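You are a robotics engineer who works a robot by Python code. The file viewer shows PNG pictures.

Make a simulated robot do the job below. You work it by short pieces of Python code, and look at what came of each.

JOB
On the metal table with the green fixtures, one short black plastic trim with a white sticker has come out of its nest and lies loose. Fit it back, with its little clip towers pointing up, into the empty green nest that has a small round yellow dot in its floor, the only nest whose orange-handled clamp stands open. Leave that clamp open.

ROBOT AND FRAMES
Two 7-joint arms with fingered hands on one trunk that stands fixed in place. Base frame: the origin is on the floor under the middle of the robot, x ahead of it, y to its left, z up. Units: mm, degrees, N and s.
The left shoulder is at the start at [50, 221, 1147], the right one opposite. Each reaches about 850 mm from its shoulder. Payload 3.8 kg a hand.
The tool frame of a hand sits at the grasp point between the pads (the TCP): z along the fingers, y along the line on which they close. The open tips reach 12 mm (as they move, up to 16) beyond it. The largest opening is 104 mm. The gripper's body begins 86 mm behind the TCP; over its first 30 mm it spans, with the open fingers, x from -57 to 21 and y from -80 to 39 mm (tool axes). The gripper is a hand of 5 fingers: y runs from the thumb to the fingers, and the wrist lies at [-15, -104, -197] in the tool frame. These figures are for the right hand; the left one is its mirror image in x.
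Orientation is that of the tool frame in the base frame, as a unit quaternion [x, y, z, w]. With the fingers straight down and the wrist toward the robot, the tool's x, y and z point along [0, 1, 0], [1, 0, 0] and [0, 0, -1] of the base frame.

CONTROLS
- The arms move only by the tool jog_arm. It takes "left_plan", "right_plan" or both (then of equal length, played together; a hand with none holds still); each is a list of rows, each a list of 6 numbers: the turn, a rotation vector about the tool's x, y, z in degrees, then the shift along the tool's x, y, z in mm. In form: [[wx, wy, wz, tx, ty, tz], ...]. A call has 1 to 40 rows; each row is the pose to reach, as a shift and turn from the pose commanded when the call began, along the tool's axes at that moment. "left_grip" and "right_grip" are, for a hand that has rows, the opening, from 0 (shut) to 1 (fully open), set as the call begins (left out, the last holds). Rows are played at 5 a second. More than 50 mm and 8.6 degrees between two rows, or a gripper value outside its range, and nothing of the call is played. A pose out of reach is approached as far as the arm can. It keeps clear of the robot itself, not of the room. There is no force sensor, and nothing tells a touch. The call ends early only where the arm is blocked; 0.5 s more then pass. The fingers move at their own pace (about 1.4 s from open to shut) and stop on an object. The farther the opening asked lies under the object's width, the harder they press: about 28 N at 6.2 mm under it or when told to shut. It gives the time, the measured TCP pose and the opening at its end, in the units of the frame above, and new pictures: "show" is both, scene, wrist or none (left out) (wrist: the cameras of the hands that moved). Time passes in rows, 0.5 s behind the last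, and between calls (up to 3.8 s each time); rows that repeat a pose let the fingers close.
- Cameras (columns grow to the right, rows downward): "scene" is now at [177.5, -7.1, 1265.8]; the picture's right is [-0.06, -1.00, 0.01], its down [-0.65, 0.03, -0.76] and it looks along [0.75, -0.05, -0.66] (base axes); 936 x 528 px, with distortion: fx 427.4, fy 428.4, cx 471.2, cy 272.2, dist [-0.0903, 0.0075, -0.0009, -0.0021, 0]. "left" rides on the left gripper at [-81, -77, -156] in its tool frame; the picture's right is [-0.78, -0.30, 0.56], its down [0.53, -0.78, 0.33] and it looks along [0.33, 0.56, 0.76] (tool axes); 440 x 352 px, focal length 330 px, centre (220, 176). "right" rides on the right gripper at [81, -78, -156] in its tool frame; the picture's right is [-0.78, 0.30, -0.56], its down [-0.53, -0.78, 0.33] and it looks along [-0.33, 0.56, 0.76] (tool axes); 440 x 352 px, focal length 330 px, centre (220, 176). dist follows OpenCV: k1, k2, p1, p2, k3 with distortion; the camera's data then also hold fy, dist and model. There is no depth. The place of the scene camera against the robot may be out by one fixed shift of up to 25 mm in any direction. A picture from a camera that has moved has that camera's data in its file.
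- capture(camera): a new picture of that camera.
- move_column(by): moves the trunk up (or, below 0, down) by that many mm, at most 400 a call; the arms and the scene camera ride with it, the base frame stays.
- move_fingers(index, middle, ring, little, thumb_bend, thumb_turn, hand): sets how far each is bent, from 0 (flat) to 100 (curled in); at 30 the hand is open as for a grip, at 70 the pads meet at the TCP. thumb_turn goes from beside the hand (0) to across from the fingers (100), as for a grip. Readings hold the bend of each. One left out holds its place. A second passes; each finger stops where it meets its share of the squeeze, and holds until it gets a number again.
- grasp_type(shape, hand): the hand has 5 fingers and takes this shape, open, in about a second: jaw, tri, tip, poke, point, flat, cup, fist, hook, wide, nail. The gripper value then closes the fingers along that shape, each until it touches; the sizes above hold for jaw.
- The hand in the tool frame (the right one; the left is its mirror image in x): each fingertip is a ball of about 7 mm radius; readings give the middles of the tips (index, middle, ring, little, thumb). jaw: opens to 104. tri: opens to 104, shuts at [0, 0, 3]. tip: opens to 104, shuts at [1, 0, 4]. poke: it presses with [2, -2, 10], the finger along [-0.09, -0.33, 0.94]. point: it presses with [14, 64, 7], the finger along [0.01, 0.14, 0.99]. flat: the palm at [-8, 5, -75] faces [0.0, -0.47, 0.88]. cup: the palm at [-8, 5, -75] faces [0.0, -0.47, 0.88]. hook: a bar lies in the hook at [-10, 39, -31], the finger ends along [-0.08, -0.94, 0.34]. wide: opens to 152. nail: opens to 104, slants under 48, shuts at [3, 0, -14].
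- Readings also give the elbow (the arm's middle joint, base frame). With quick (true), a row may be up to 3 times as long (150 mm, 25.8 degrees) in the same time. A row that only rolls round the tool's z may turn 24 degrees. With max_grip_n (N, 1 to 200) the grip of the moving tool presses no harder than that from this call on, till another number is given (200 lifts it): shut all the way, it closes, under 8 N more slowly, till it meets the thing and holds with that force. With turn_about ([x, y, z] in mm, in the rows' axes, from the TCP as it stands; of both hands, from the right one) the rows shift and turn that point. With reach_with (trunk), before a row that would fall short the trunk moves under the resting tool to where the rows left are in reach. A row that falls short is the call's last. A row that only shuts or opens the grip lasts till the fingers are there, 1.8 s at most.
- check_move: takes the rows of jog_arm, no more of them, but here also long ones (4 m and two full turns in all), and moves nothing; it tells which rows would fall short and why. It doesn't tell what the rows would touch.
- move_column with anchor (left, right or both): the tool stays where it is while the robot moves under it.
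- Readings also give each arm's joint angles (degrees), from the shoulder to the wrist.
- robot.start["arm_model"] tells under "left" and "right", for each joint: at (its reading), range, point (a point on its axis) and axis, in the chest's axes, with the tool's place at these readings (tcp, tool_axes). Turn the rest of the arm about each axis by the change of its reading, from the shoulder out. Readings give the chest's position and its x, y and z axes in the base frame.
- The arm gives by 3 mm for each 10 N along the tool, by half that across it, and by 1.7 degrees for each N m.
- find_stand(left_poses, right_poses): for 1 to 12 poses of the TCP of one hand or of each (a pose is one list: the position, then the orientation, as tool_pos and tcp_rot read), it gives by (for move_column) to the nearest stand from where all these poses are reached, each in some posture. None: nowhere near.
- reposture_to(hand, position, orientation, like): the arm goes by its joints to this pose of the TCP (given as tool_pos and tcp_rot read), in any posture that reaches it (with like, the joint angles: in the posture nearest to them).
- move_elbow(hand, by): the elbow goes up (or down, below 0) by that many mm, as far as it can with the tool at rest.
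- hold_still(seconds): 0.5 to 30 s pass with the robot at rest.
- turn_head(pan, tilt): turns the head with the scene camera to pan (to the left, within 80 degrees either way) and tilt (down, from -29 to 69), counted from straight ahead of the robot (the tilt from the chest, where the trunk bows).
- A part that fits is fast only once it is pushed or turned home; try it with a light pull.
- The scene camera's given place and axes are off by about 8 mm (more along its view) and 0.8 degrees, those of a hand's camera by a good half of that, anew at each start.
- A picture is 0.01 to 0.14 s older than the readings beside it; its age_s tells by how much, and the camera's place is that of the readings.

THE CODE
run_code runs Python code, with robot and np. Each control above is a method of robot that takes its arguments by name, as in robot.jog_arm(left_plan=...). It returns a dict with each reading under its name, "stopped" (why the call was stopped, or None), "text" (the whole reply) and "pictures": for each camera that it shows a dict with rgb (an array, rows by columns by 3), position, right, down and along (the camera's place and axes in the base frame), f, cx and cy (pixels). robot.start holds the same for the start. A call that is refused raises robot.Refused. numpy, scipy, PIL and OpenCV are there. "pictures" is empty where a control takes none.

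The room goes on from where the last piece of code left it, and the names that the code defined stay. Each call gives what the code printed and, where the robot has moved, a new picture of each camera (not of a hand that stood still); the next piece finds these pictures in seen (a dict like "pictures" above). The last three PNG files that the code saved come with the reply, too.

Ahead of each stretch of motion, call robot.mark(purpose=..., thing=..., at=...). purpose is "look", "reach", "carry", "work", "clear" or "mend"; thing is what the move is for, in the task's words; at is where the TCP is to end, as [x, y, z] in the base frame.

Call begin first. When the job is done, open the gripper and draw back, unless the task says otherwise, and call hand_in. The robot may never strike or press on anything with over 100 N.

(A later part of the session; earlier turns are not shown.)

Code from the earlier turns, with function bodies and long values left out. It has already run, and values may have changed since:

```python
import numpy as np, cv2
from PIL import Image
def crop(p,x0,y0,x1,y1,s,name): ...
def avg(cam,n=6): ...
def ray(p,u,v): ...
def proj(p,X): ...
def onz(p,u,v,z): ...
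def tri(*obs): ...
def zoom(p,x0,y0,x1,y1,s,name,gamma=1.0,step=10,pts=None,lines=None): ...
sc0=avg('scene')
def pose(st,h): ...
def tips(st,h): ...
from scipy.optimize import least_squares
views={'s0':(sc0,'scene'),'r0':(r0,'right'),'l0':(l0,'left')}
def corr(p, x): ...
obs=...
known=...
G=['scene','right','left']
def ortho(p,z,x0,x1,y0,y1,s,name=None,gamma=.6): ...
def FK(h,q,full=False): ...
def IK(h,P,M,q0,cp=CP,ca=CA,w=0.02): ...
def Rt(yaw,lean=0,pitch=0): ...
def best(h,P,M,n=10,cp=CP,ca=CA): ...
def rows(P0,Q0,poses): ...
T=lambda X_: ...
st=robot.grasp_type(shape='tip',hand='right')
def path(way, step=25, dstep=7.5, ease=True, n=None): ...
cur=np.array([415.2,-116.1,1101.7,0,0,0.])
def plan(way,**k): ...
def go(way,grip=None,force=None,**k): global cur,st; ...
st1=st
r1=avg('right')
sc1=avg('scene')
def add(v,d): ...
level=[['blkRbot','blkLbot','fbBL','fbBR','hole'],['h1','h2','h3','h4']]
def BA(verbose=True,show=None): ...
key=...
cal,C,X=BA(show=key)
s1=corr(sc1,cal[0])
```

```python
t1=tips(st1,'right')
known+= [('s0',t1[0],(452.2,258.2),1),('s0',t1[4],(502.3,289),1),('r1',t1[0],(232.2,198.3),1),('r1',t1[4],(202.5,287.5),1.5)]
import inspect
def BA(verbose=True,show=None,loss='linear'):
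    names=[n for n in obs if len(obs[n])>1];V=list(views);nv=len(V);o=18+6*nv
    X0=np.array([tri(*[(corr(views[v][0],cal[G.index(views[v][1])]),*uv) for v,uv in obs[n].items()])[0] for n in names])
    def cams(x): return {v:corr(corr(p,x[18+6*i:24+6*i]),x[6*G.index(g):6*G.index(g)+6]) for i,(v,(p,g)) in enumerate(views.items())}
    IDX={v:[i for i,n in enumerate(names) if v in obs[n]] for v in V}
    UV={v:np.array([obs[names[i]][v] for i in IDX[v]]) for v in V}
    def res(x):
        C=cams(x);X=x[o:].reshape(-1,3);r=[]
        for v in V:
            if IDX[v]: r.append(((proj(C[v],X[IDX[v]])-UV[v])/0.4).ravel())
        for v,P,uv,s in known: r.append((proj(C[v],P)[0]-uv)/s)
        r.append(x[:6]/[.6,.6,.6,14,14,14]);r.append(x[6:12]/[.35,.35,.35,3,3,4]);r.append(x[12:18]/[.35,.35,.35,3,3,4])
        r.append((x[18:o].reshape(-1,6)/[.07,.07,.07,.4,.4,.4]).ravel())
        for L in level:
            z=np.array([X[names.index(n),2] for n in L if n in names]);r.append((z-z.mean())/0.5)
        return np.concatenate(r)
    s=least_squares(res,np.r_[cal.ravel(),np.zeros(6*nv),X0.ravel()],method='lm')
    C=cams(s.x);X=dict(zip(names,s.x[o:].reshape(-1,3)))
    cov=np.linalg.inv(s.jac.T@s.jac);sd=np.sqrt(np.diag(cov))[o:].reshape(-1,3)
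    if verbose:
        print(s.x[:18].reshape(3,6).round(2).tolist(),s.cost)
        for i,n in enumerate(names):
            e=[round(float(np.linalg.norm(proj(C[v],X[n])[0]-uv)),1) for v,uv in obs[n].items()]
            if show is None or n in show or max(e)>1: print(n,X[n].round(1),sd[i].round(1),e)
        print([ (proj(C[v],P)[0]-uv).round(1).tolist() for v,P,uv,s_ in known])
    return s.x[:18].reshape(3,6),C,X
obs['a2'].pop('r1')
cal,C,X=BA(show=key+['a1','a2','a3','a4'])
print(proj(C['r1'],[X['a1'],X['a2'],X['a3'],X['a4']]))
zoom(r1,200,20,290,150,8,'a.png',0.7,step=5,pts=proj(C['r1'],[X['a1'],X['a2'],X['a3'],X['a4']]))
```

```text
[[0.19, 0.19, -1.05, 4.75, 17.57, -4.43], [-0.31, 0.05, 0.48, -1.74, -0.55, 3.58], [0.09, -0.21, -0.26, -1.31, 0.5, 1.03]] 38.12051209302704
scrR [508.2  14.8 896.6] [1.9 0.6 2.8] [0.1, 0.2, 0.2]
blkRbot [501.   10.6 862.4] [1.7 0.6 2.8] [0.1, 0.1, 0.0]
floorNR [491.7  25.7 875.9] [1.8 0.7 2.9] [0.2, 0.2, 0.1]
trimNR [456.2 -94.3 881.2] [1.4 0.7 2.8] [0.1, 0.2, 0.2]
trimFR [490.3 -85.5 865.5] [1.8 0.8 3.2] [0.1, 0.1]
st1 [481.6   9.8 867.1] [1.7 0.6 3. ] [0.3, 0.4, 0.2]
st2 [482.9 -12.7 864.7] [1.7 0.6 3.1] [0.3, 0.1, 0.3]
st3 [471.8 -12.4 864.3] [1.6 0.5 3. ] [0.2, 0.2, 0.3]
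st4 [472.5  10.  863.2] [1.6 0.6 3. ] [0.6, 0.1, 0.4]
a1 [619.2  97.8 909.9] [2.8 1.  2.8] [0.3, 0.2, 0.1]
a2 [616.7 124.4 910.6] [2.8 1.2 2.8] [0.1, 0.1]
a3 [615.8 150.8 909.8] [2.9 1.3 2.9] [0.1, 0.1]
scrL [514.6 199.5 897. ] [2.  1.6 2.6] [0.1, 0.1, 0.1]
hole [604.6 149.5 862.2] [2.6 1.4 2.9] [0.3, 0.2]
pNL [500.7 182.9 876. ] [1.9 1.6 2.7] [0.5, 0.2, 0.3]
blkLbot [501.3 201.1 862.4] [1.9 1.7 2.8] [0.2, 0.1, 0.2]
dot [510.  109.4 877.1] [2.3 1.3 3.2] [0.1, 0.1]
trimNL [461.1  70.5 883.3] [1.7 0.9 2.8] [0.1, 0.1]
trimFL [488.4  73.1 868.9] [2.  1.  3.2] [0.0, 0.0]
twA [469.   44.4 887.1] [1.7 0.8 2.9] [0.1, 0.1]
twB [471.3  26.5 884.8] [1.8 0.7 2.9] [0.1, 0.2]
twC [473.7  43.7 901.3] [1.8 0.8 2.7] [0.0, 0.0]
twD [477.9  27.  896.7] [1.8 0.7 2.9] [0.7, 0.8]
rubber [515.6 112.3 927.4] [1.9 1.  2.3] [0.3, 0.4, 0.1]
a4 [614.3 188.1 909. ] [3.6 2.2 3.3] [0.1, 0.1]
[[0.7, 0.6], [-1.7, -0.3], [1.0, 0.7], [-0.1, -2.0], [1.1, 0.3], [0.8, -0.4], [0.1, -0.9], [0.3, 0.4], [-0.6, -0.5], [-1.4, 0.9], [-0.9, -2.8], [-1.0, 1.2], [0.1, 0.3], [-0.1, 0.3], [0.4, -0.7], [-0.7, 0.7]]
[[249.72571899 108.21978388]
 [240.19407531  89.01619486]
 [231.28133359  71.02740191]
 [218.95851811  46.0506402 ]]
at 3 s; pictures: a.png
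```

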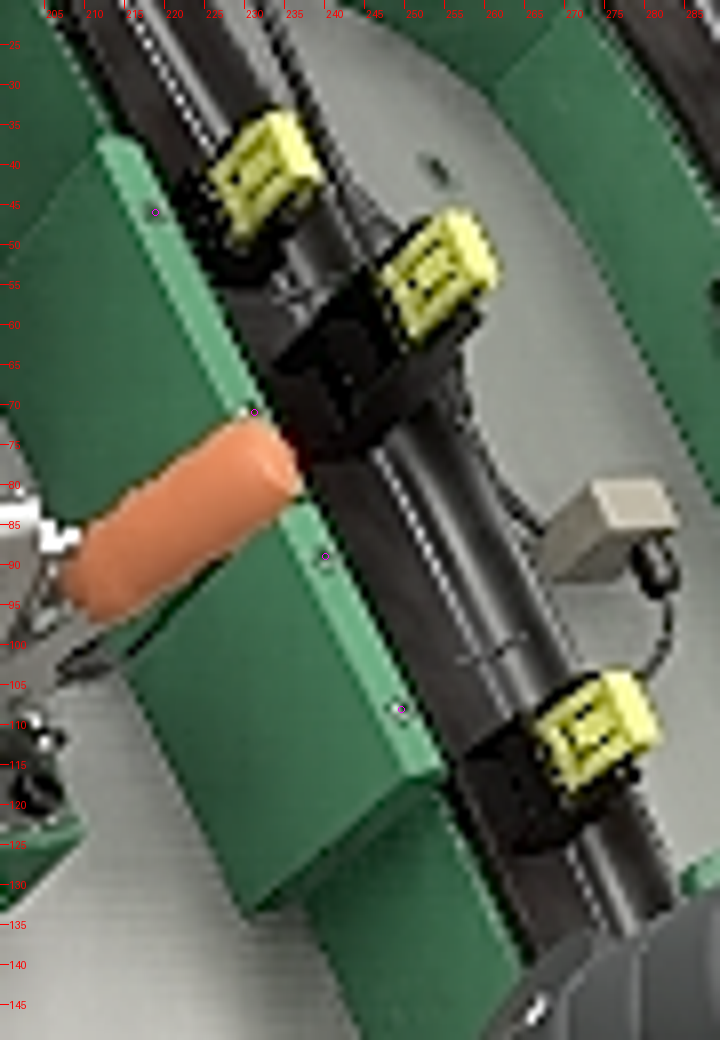

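```python
obs['a2']['r1']=(240,89.2);obs['a1']['r1']=(249.5,108.2)
for lean in [0,4,8,12]:
  for yend in [-93,-98]:
    seq=[(474,35,935,90,lean,0),(474,35,878,90,lean,0),(474,35,905,90,lean,0),(450,35,945,80,lean,0),(400,40,965,40,lean,0),(370,50,965,0,lean,0),(400,60,955,-50,lean,0),(450,62,925,yend,lean,0),(512,62,918,yend,lean,0),(512,62,891,yend,lean,0),(505,55,960,yend,lean,0)]
    t=robot.check_move(right_plan=rows(cur[:3],Rt(*cur[3:]),[(w[:3],Rt(*w[3:])) for w in seq]))['text']
    print(lean,yend,t.split('\n')[0])
```

```text
0 -93 every row is in reach
0 -98 every row is in reach
4 -93 every row is in reach
4 -98 every row is in reach
8 -93 every row is in reach
8 -98 every row is in reach
12 -93 every row is in reach
12 -98 every row is in reach
at 3 s; pictures: scene
```

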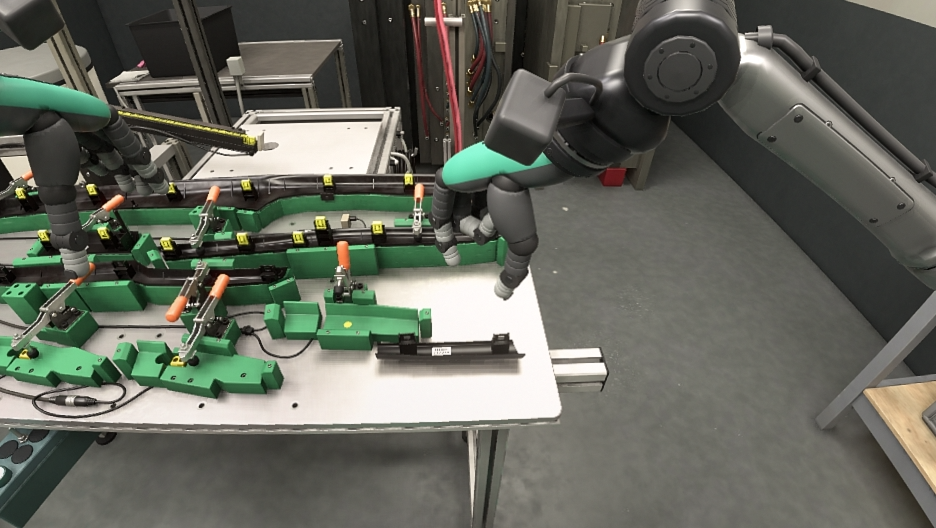

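```python
robot.mark(purpose='reach',thing='loose black trim, by its clip tower',at=[475,35,881])
go([(466,20,975,78,5,0),(475,35,928,90,6,0)],grip=0.36)
st2=st;r2=avg('right');sc2=avg('scene')
```

```text
stopped None rows 8 t 5.0 pos [474.5  34.7 926.8] err [-0.5 -0.3 -1.2] [-0.21 -0.16  0.36]
{'right_opening': 34.6, 'right_fingertips': [[-0.4, 25.7, 5.0], [-8.9, -4.4, -45.9], [-25.9, -7.1, -54.9], [-35.7, -9.6, -61.8], [0.1, -27.1, 2.4]], 'right_joint angles': [71.6, 23.1, -59.1, 89.0, 88.9, -79.6, -31.5], 'right_elbow': [305.7, -312.1, 1038.8], 'chest position': [11.7, 0.8, 1151.7], 'left_tool_pos': [459.4, 264.3, 1062.5]}
at 5 s; pictures: scene, right
```

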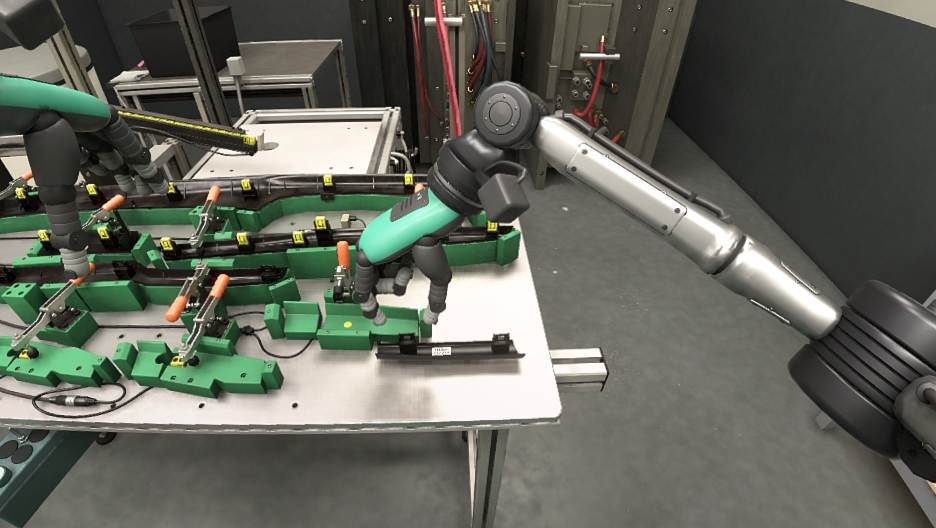

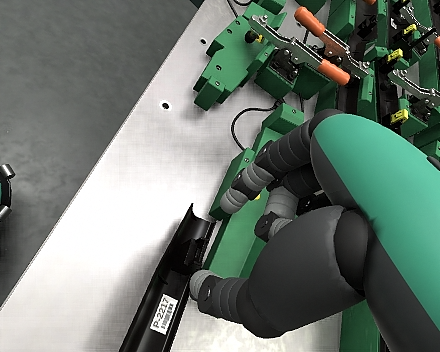

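```python
views['r2']=(r2,'right')
c2=corr(r2,cal[1])
nm=['twA','twB','twC','twD','trimNL','trimFL','st1','st2','st3','st4','fs1','fs2','fbTL','fbBL','fbBR','fbTR','scrL','blkLbot','blkLtop','pNL','floorNR','dot']
for n in nm: print(n,proj(c2,X[n]).round(1))
zoom(r2,150,190,240,290,13,'a.png',0.4,step=5,pts=proj(c2,[X[n] for n in nm]))
zoom(r2,135,270,215,352,13,'b.png',0.5,step=5,pts=proj(c2,[X[n] for n in nm]))
zoom(r2,150,80,310,220,8,'c.png',0.7,step=5,pts=proj(c2,[X[n] for n in nm]))
```

```text
twA [[189.5 239.5]]
twB [[181.7 266.4]]
twC [[204.2 238.6]]
twD [[198.3 266.9]]
trimNL [[190.7 203.4]]
trimFL [[214.5 223. ]]
st1 [[176.  300.6]]
st2 [[163.5 336.6]]
st3 [[148.  329.5]]
st4 [[162.4 295.3]]
fs1 [[245.2 160.4]]
fs2 [[231.8 192.4]]
fbTL [[245.5 147.9]]
fbBL [[230.5 160.7]]
fbBR [[207.2 214.3]]
fbTR [[221.3 203.9]]
scrL [[292.4 111.8]]
blkLbot [[260.6 122. ]]
blkLtop [[280.9 103.4]]
pNL [[263.8 127.6]]
floorNR [[202.1 282.3]]
dot [[253.9 194.7]]
at 5 s; pictures: a.png, b.png, c.png
```

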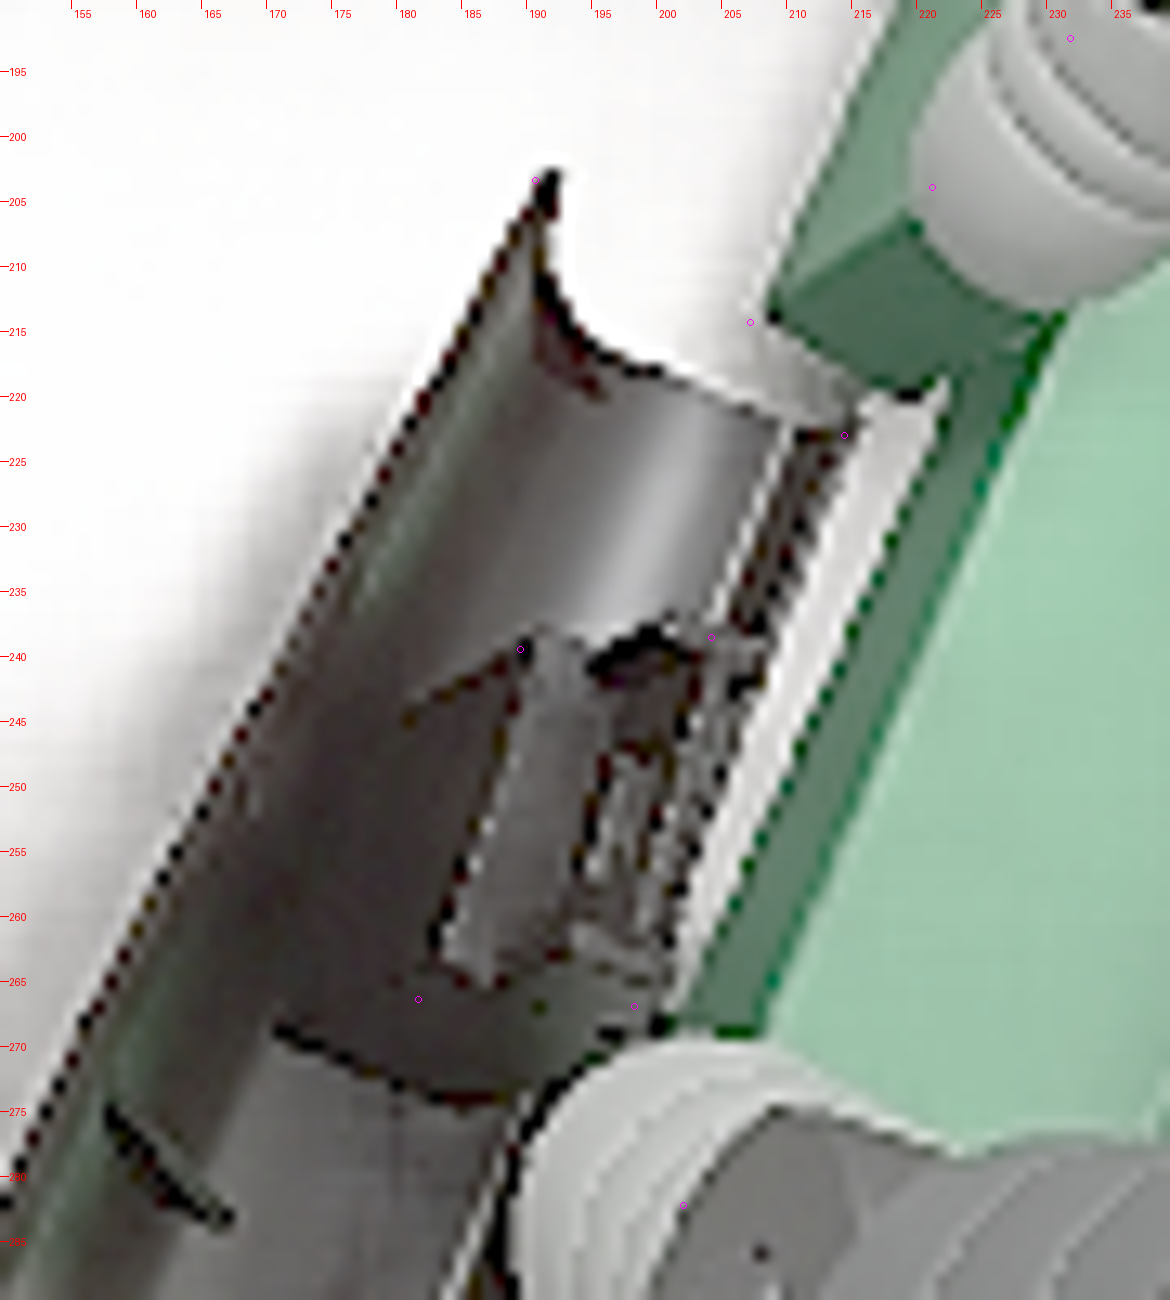

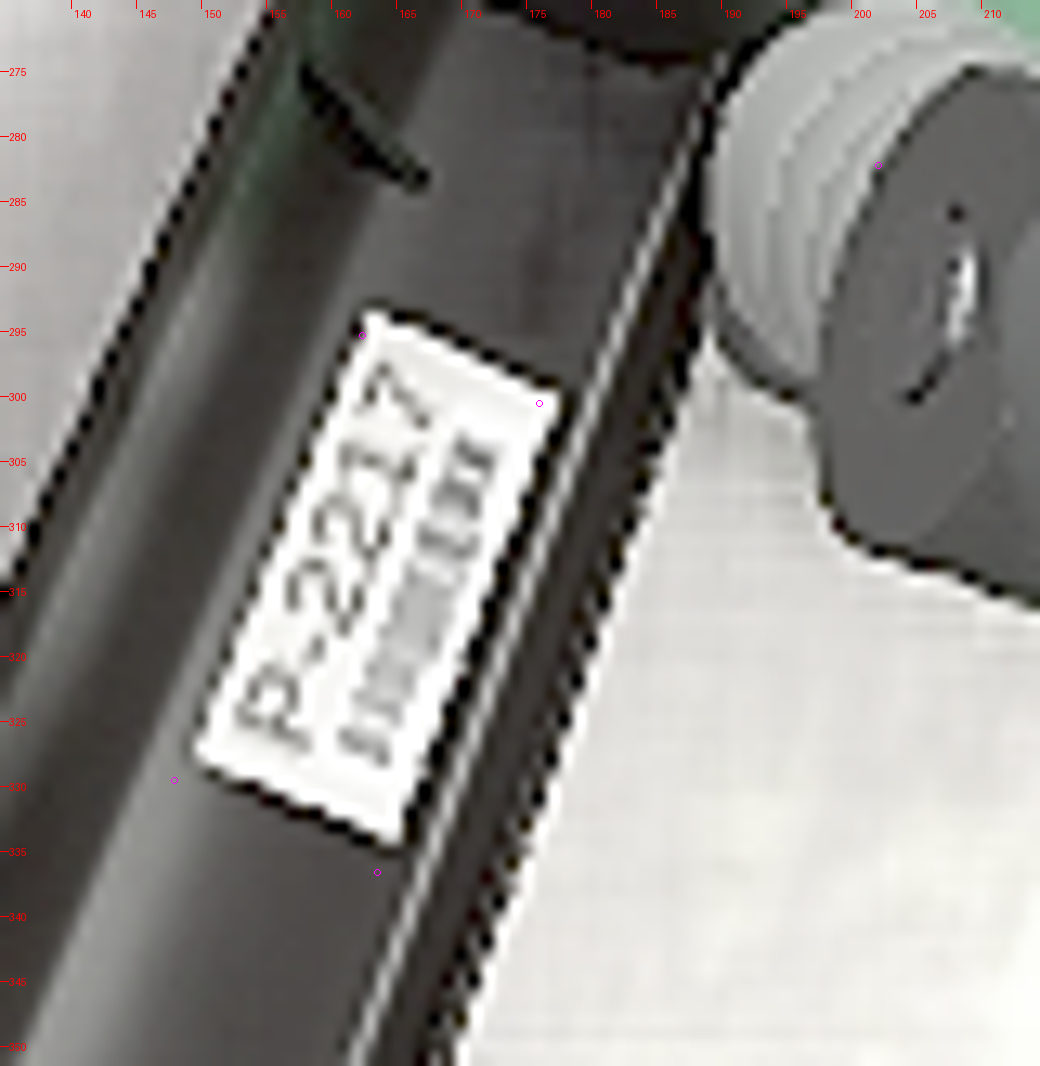

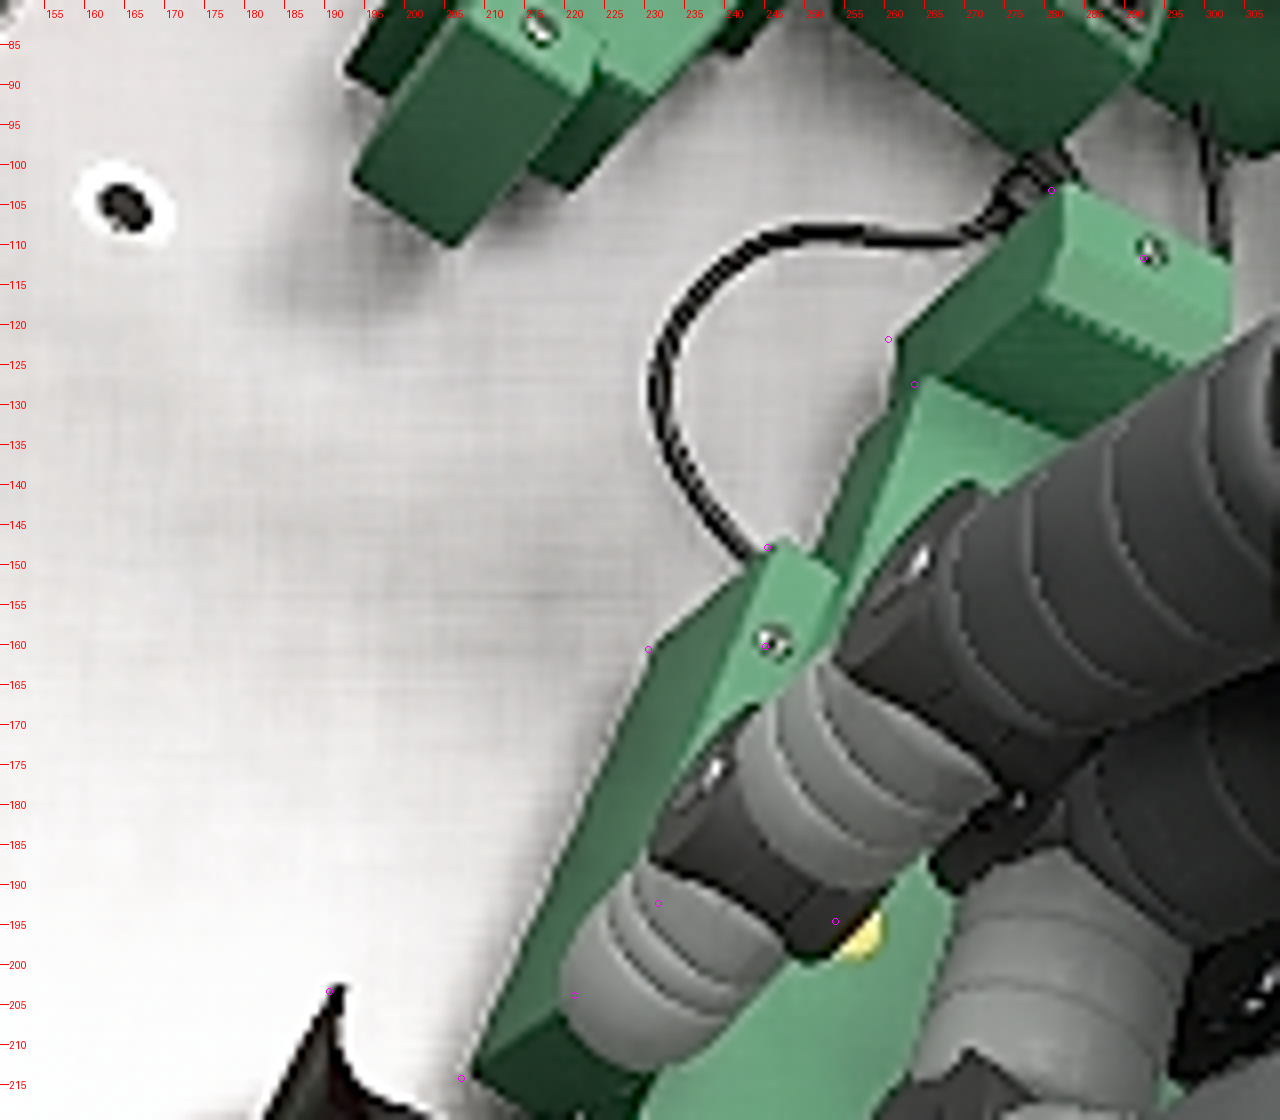

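```python
def blob(p,u,v,r=5,dark=True):
    a=p['rgb'].astype(float).mean(2);u0,v0=int(round(u)),int(round(v))
    w=a[v0-r:v0+r+1,u0-r:u0+r+1];w=(np.median(w)-w) if dark else (w-np.median(w))
    w=np.clip(w-0.3*w.max(),0,None);yy,xx=np.mgrid[-r:r+1,-r:r+1]
    return (round(u0+(w*xx).sum()/w.sum(),2),round(v0+(w*yy).sum()/w.sum(),2))
obs['th1']={'s0':blob(sc0,294.5,405.3),'r1':blob(r1,47.5,101),'r2':blob(r2,165.2,105.3,7)}
obs['th2']={'s0':blob(sc0,201.5,405.5),'r1':blob(r1,21.5,16.5)}
print(obs['th1'],obs['th2'])
level[0]+=['th1','th2']
add('r2',{'trimNL':(192,202.3),'trimFL':(215.5,222.2),'twA':(190.5,238),'twB':(182.7,264),'st1':(177.7,299.8),'st2':(165,334.7),'st3':(149.3,327.8),'st4':(162.8,293.2),
 'fs1':(246.2,159.7),'fbTL':(246.5,146.5),'fbBL':(231,160.5),'fbBR':(208.2,214),'scrL':(293.3,111),'blkLbot':(261.3,122),'blkLtop':(282.5,102),'pNL':(265,126.5),'blkLin1':(279.3,116.3)})
obs['twE']={'r1':(144.7,203),'r2':(170.3,269)}
obs['twF']={'r1':(138.3,186.7),'r2':(180.7,245)}
obs['twG']={'r1':(156.5,198),'r2':(189,274.3)}
t2=tips(st2,'right')
known+=[('r2',t2[0],(230.5,202),1),('r2',t2[4],(202,283),1.5)]
cal,C,X=BA(show=key+['twE','twF','twG','th1','th2'])
zoom(sc2,350,270,460,370,12,'a.png',0.6,step=5,pts=proj(C['s0'],t2))
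```

```text
{'s0': (np.float64(294.3), np.float64(404.84)), 'r1': (np.float64(47.47), np.float64(100.57)), 'r2': (np.float64(165.27), np.float64(105.43))} {'s0': (np.float64(200.88), np.float64(405.03)), 'r1': (np.float64(21.05), np.float64(16.53))}
[[-0.06, 0.22, -0.97, 4.71, 16.21, -4.93], [-0.3, 0.01, 0.59, -1.85, 0.66, 4.38], [0.03, -0.36, -0.13, -1.58, 0.01, 2.02]] 62.27321127355318
scrR [509.6  14.7 894. ] [1.3 0.5 2.1] [0.1, 0.1, 0.2]
blkRbot [503.1  10.7 858.1] [0.8 0.5 1.6] [0.1, 0.1, 0.1]
floorNR [493.1  25.8 872.9] [1.2 0.6 2.2] [0.1, 0.2, 0.1]
trimNR [457.  -94.9 878.6] [1.  0.5 2.1] [0.1, 0.2, 0.2]
trimFR [491.5 -86.1 862.4] [1.4 0.6 2.4] [0.1, 0.1]
st1 [483.8   9.9 862.5] [0.9 0.5 2. ] [0.3, 0.6, 0.1, 0.3]
st2 [484.4 -12.8 861.4] [0.9 0.4 2.1] [0.2, 0.1, 0.3, 0.1]
st3 [473.1 -12.5 861. ] [0.8 0.4 2. ] [0.1, 0.3, 0.3, 0.0]
st4 [473.    9.9 861.4] [0.8 0.5 1.9] [0.5, 0.4, 0.5, 0.3]
scrL [516.7 201.1 894. ] [1.  1.1 1.5] [0.1, 0.1, 0.2, 0.1]
hole [608.  150.8 857.9] [1.3 1.1 1.7] [0.2, 0.1]
pNL [502.6 184.4 873.1] [0.9 1.1 1.6] [0.5, 0.2, 0.2, 0.1]
blkLbot [503.8 203.1 858.2] [0.9 1.2 1.6] [0.2, 0.2, 0.6, 0.4]
dot [511.8 110.3 874. ] [1.6 1.1 2.4] [0.0, 0.0]
trimNL [462.7  71.1 880.1] [0.7 0.7 1.6] [0.2, 0.2, 0.1]
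trimFL [490.3  73.8 865.1] [0.9 0.8 1.8] [0.1, 0.1, 0.1]
twA [470.2  44.6 884.4] [0.7 0.6 1.6] [0.1, 0.0, 0.1]
twB [472.   26.6 883. ] [0.8 0.6 1.7] [0.2, 0.3, 0.2]
twC [474.9  43.9 898.7] [1.3 0.7 2.1] [0.1, 0.1]
twD [479.2  27.1 894. ] [1.4 0.6 2.3] [0.7, 0.8]
rubber [517.5 113.2 924.7] [1.  0.8 1.4] [0.4, 0.5, 0.1]
th1 [412.6 153.5 857.9] [0.6 1.  1.6] [0.5, 0.3, 0.4]
th2 [412.6 254.5 857.7] [0.8 1.6 1.6] [0.4, 0.3]
twE [471.1  26.4 862.6] [1.1 0.9 3.1] [0.3, 0.2]
twF [472.3  46.1 859.6] [1.1 1.1 3. ] [0.5, 0.3]
twG [485.   28.4 863.6] [1.3 1.  3.4] [0.0, 0.0]
[[0.3, 0.3], [-2.1, -0.7], [0.6, 0.4], [-0.6, -1.8], [0.8, 0.4], [0.5, -0.3], [-0.3, -0.8], [-0.1, 0.6], [-0.4, 0.1], [-1.3, -0.3], [-0.7, -3.9], [-0.7, 0.1], [-0.1, -0.1], [-0.3, -0.0], [0.5, -1.8], [-0.5, -0.1], [-1.3, 1.9], [1.6, 3.5]]
at 5 s; pictures: a.png
```

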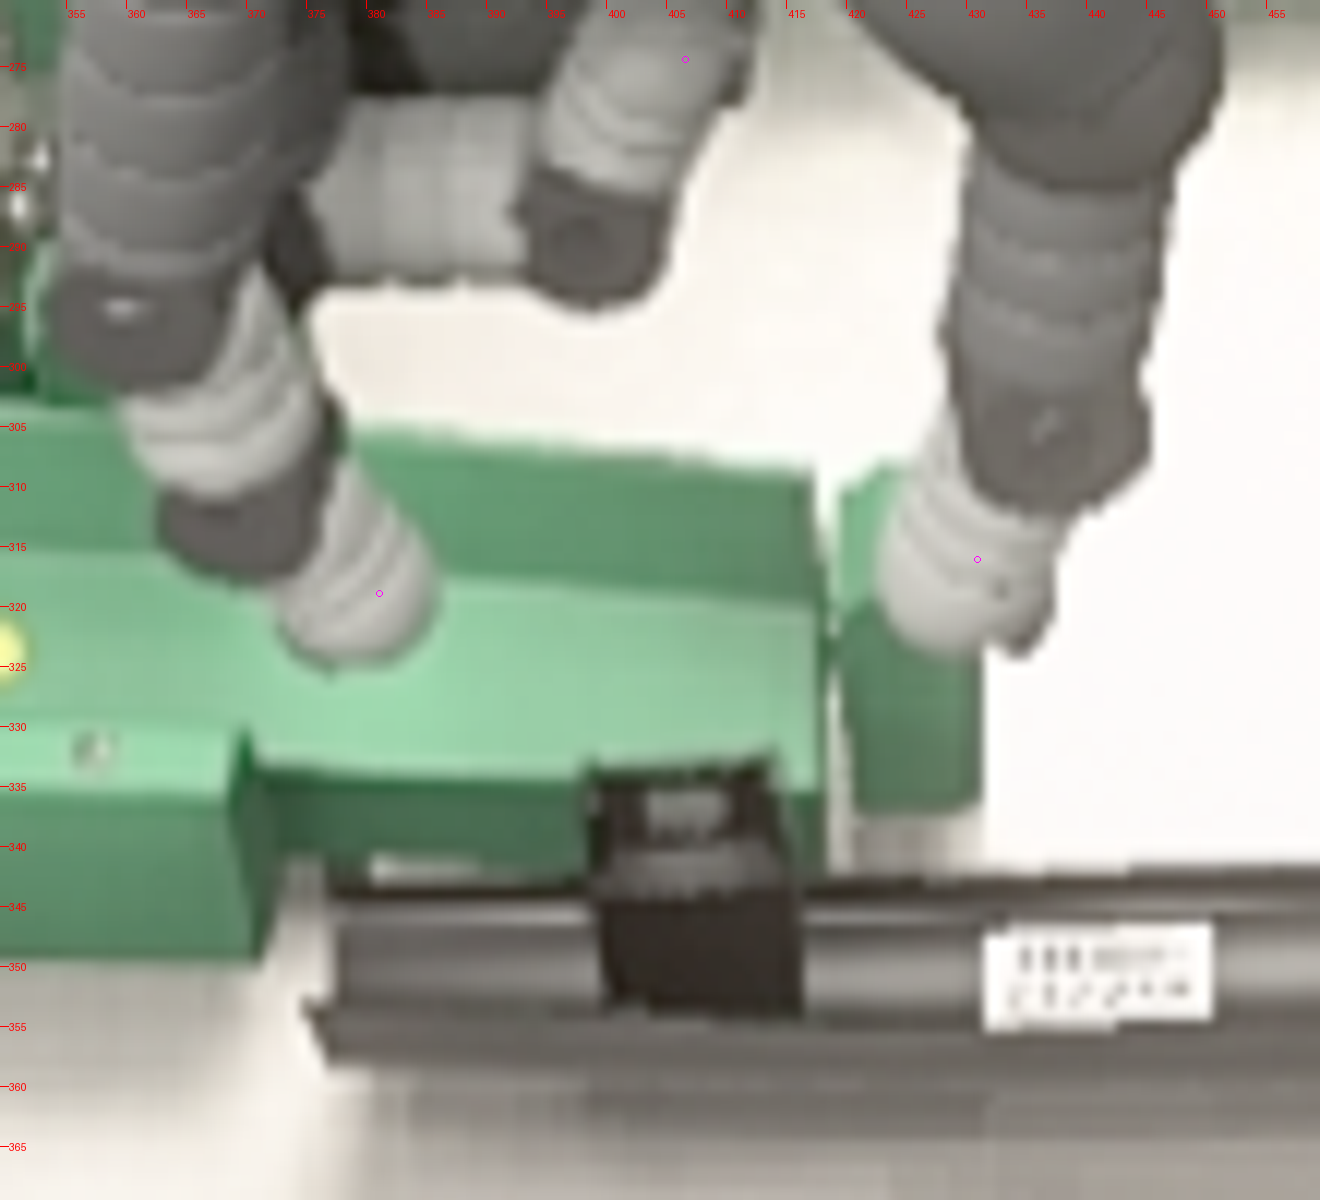

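```python
known+=[('s0',t2[0],(379.3,318.8),1),('s0',t2[4],(429.7,316.8),1)]
cal,C,X=BA(show=key+['twE','twF','twG','th1'])
def side(ims,name):
    W=sum(i.width for i in ims);H=max(i.height for i in ims);o=Image.new('RGB',(W,H));x=0
    for i in ims:o.paste(i,(x,0));x+=i.width
    o.save(name)
zt=(X['twA'][2]+X['twB'][2])/2;zf=X['st4'][2]
side([ortho(C[v],zt,455,505,10,60,10,gamma=.4) for v in ['s0','r1','r2']],'a.png')
side([ortho(C[v],zf,455,505,10,60,10,gamma=.4) for v in ['s0','r1','r2']],'b.png')
ortho(C['r2'],zf+3,445,510,-30,90,10,'c.png',gamma=.4)
```

```text
[[-0.0, 0.25, -0.99, 4.74, 16.5, -4.66], [-0.33, 0.06, 0.57, -2.03, 0.6, 4.2], [0.07, -0.34, -0.14, -1.15, -0.09, 1.86]] 64.51380171498417
scrR [509.2  14.4 894.6] [1.3 0.5 2. ] [0.1, 0.1, 0.2]
blkRbot [502.8  10.4 858.7] [0.8 0.5 1.5] [0.2, 0.1, 0.1]
floorNR [492.8  25.5 873.7] [1.1 0.5 2. ] [0.1, 0.2, 0.1]
trimNR [456.8 -95.  879.3] [1.  0.5 2. ] [0.1, 0.2, 0.2]
trimFR [491.2 -86.3 863.2] [1.3 0.6 2.3] [0.1, 0.1]
st1 [483.5   9.6 863.3] [0.8 0.5 1.8] [0.3, 0.6, 0.1, 0.3]
st2 [484.1 -13.1 862.3] [0.9 0.4 1.9] [0.2, 0.1, 0.3, 0.1]
st3 [472.8 -12.8 861.8] [0.8 0.4 1.8] [0.1, 0.3, 0.3, 0.0]
st4 [472.8   9.6 862.1] [0.8 0.5 1.8] [0.5, 0.4, 0.5, 0.3]
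scrL [516.4 200.4 894.5] [1.  1.  1.3] [0.1, 0.1, 0.2, 0.1]
hole [607.6 150.1 858.6] [1.3 1.  1.5] [0.2, 0.1]
pNL [502.4 183.7 873.7] [0.9 1.  1.4] [0.5, 0.2, 0.2, 0.2]
blkLbot [503.5 202.3 858.8] [0.9 1.  1.4] [0.2, 0.2, 0.6, 0.3]
dot [511.5 109.7 874.7] [1.6 1.1 2.3] [0.0, 0.1]
trimNL [462.5  70.7 880.7] [0.7 0.6 1.4] [0.2, 0.2, 0.1]
trimFL [490.   73.3 865.8] [0.9 0.7 1.7] [0.1, 0.1, 0.1]
twA [469.9  44.2 885.1] [0.7 0.6 1.5] [0.1, 0.0, 0.1]
twB [471.7  26.3 883.7] [0.7 0.5 1.6] [0.2, 0.3, 0.2]
twC [474.6  43.5 899.4] [1.3 0.6 2. ] [0.0, 0.0]
twD [478.9  26.8 894.7] [1.4 0.6 2.2] [0.7, 0.8]
rubber [517.2 112.6 925.3] [0.9 0.7 1.3] [0.4, 0.5, 0.1]
th1 [412.6 152.9 858.5] [0.6 0.9 1.4] [0.5, 0.3, 0.4]
twE [470.9  26.1 863.3] [1.1 0.9 3. ] [0.3, 0.2]
twF [472.   45.7 860.3] [1.1 1.  2.9] [0.5, 0.3]
twG [484.7  28.  864.4] [1.3 1.  3.3] [0.0, 0.0]
[[0.1, 0.4], [-2.3, -0.6], [0.5, 0.5], [-0.7, -1.8], [0.3, 0.4], [0.1, -0.3], [-0.7, -0.8], [-0.6, 0.5], [-1.0, 0.0], [-1.4, -0.3], [-0.9, -3.9], [-0.9, 0.1], [-0.3, 0.0], [-0.5, 0.1], [0.4, -1.9], [-0.6, -0.4], [-1.2, 1.8], [1.8, 3.3], [1.5, 0.3], [1.0, -0.5]]
at 5 s; pictures: a.png, b.png, c.png
```

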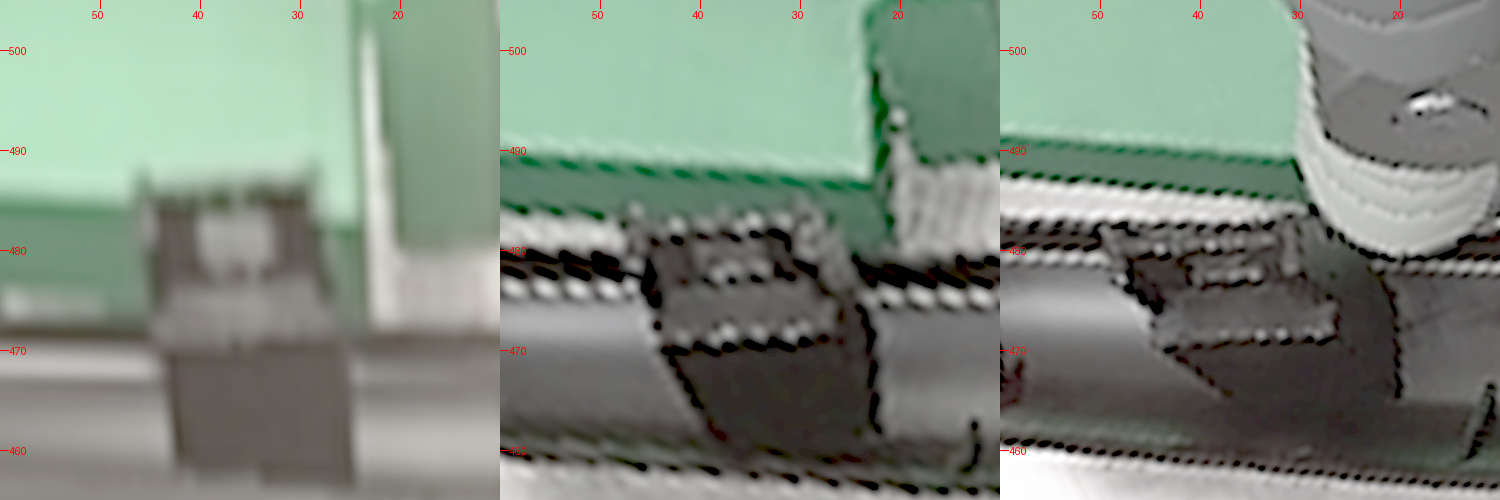

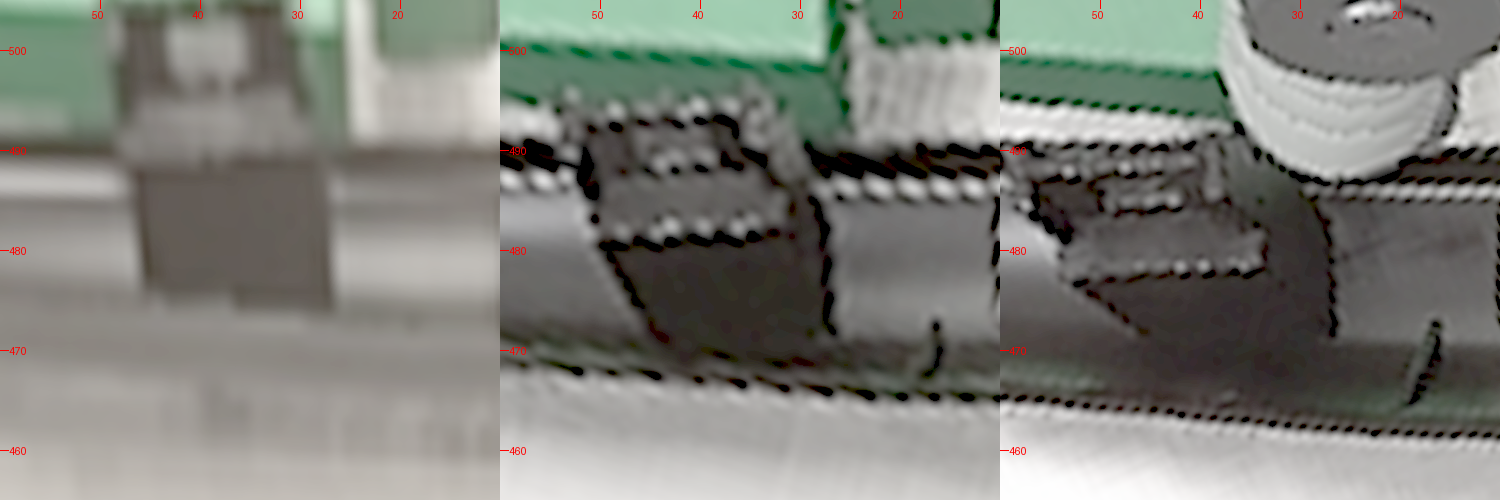

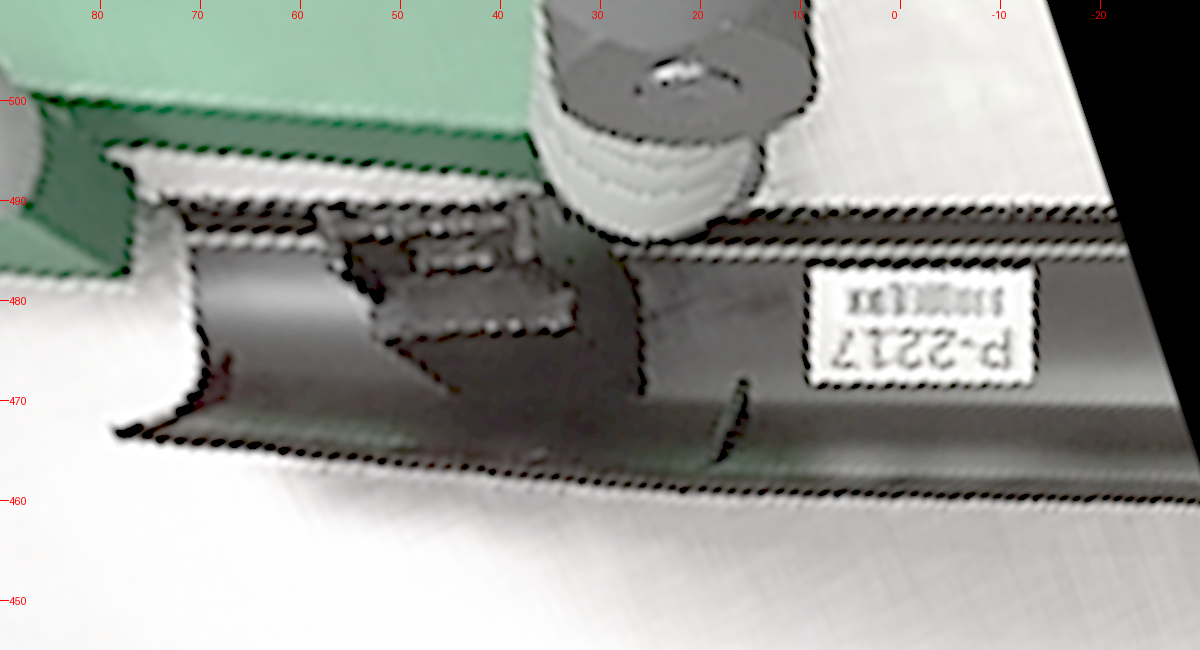

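```python
robot.mark(purpose='reach',thing='loose black trim, by its clip tower',at=[477,36,878])
go([(477.3,36,905,93,6,0),(477.6,36,879.5,93,6,0)],step=14)
st3=st;r3=avg('right');sc3=avg('scene');l3=avg('left')
c3=corr(r3,cal[1]);t3=tips(st3,'right');print(t3.round(1))
zoom(r3,160,170,270,330,7,'a.png',0.45,step=5,pts=proj(c3,[X[n] for n in ['twA','twB','twC','twD','trimNL','trimFL']]+[t3[0],t3[4]]))
zoom(sc3,360,300,460,375,12,'b.png',0.5,step=5,pts=proj(C['s0'],t3))
```

```text
stopped None rows 5 t 6.4 pos [477.   36.1 879.4] err [-0.6  0.1 -0.1] [-0.2  -0.04 -0.23]
{'right_opening': 34.6, 'right_fingertips': [[-0.4, 25.7, 5.0], [-8.9, -4.4, -45.9], [-25.9, -7.1, -54.9], [-35.7, -9.6, -61.8], [0.1, -27.1, 2.4]], 'right_joint angles': [68.8, 22.6, -62.0, 85.1, 88.7, -76.5, -38.4], 'right_elbow': [300.8, -309.2, 1022.1], 'chest position': [11.7, 0.8, 1151.1], 'left_tool_pos': [459.3, 264.2, 1062.6]}
[[475.6  61.7 874.3]
 [490.8  32.5 924.1]
 [508.8  30.7 931.3]
 [519.3  28.7 937.2]
 [478.    9.  877.1]]
at 6 s; pictures: scene, right, a.png, b.png
```

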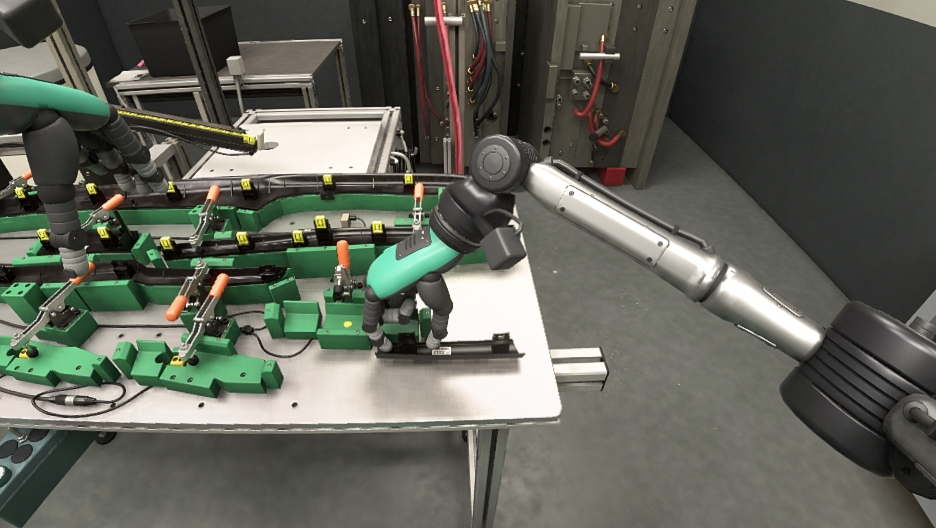

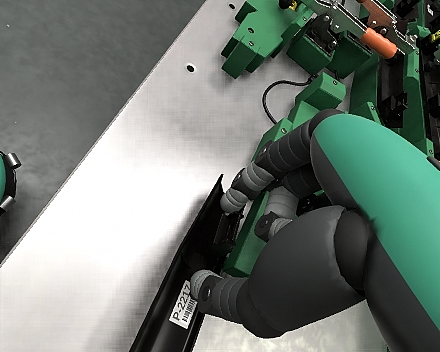

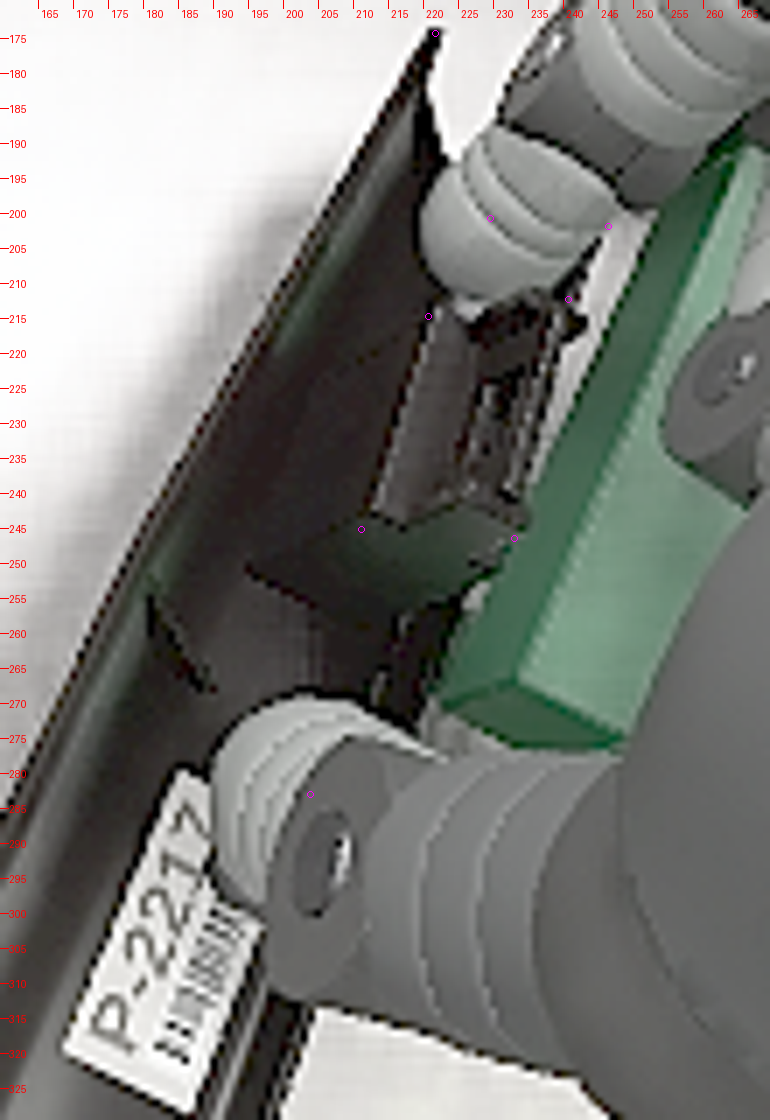

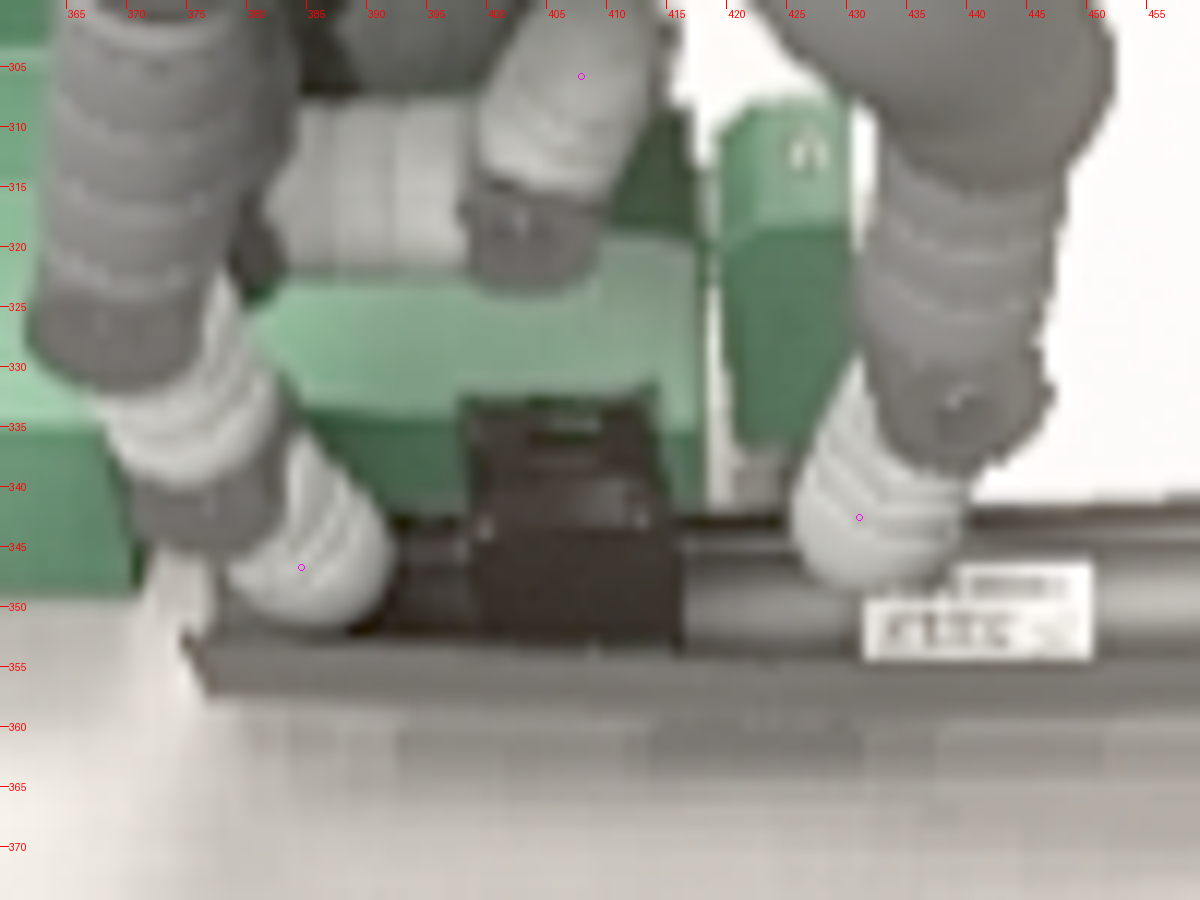

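```python
def ony(p,u,v,y):
    o,d=ray(p,u,v); return o+d*(y-o[1])/d[1]
for uv in [(194.5,250.7),(212,243),(217,245),(226.5,241.5),(234.5,244.5),(230,250),(222,255.5),(216,259),(211,259)]:
    print(uv,ony(c3,*uv,26.7).round(1))
print('index',tri((C['s0'],385.3,345.3),(c3,230.5,202)),'thumb',tri((C['s0'],432.2,341.8),(c3,202,283)))
zoom(r3,185,200,255,280,16,'a.png',0.33,step=5)
```

```text
(194.5, 250.7) [470.5  26.7 864.5]
(212, 243) [471.   26.7 885.7]
(217, 245) [473.7  26.7 886.7]
(226.5, 241.5) [474.2  26.7 896. ]
(234.5, 244.5) [478.1  26.7 897.6]
(230, 250) [480.3  26.7 889.4]
(222, 255.5) [481.8  26.7 878.1]
(216, 259) [482.6  26.7 869.6]
(211, 259) [481.2  26.7 865.9]
index (array([476.3,  60.7, 875.7]), [0.3, 0.3]) thumb (array([475.7,   7.5, 881.1]), [0.2, 0.2])
at 6 s; pictures: a.png
```

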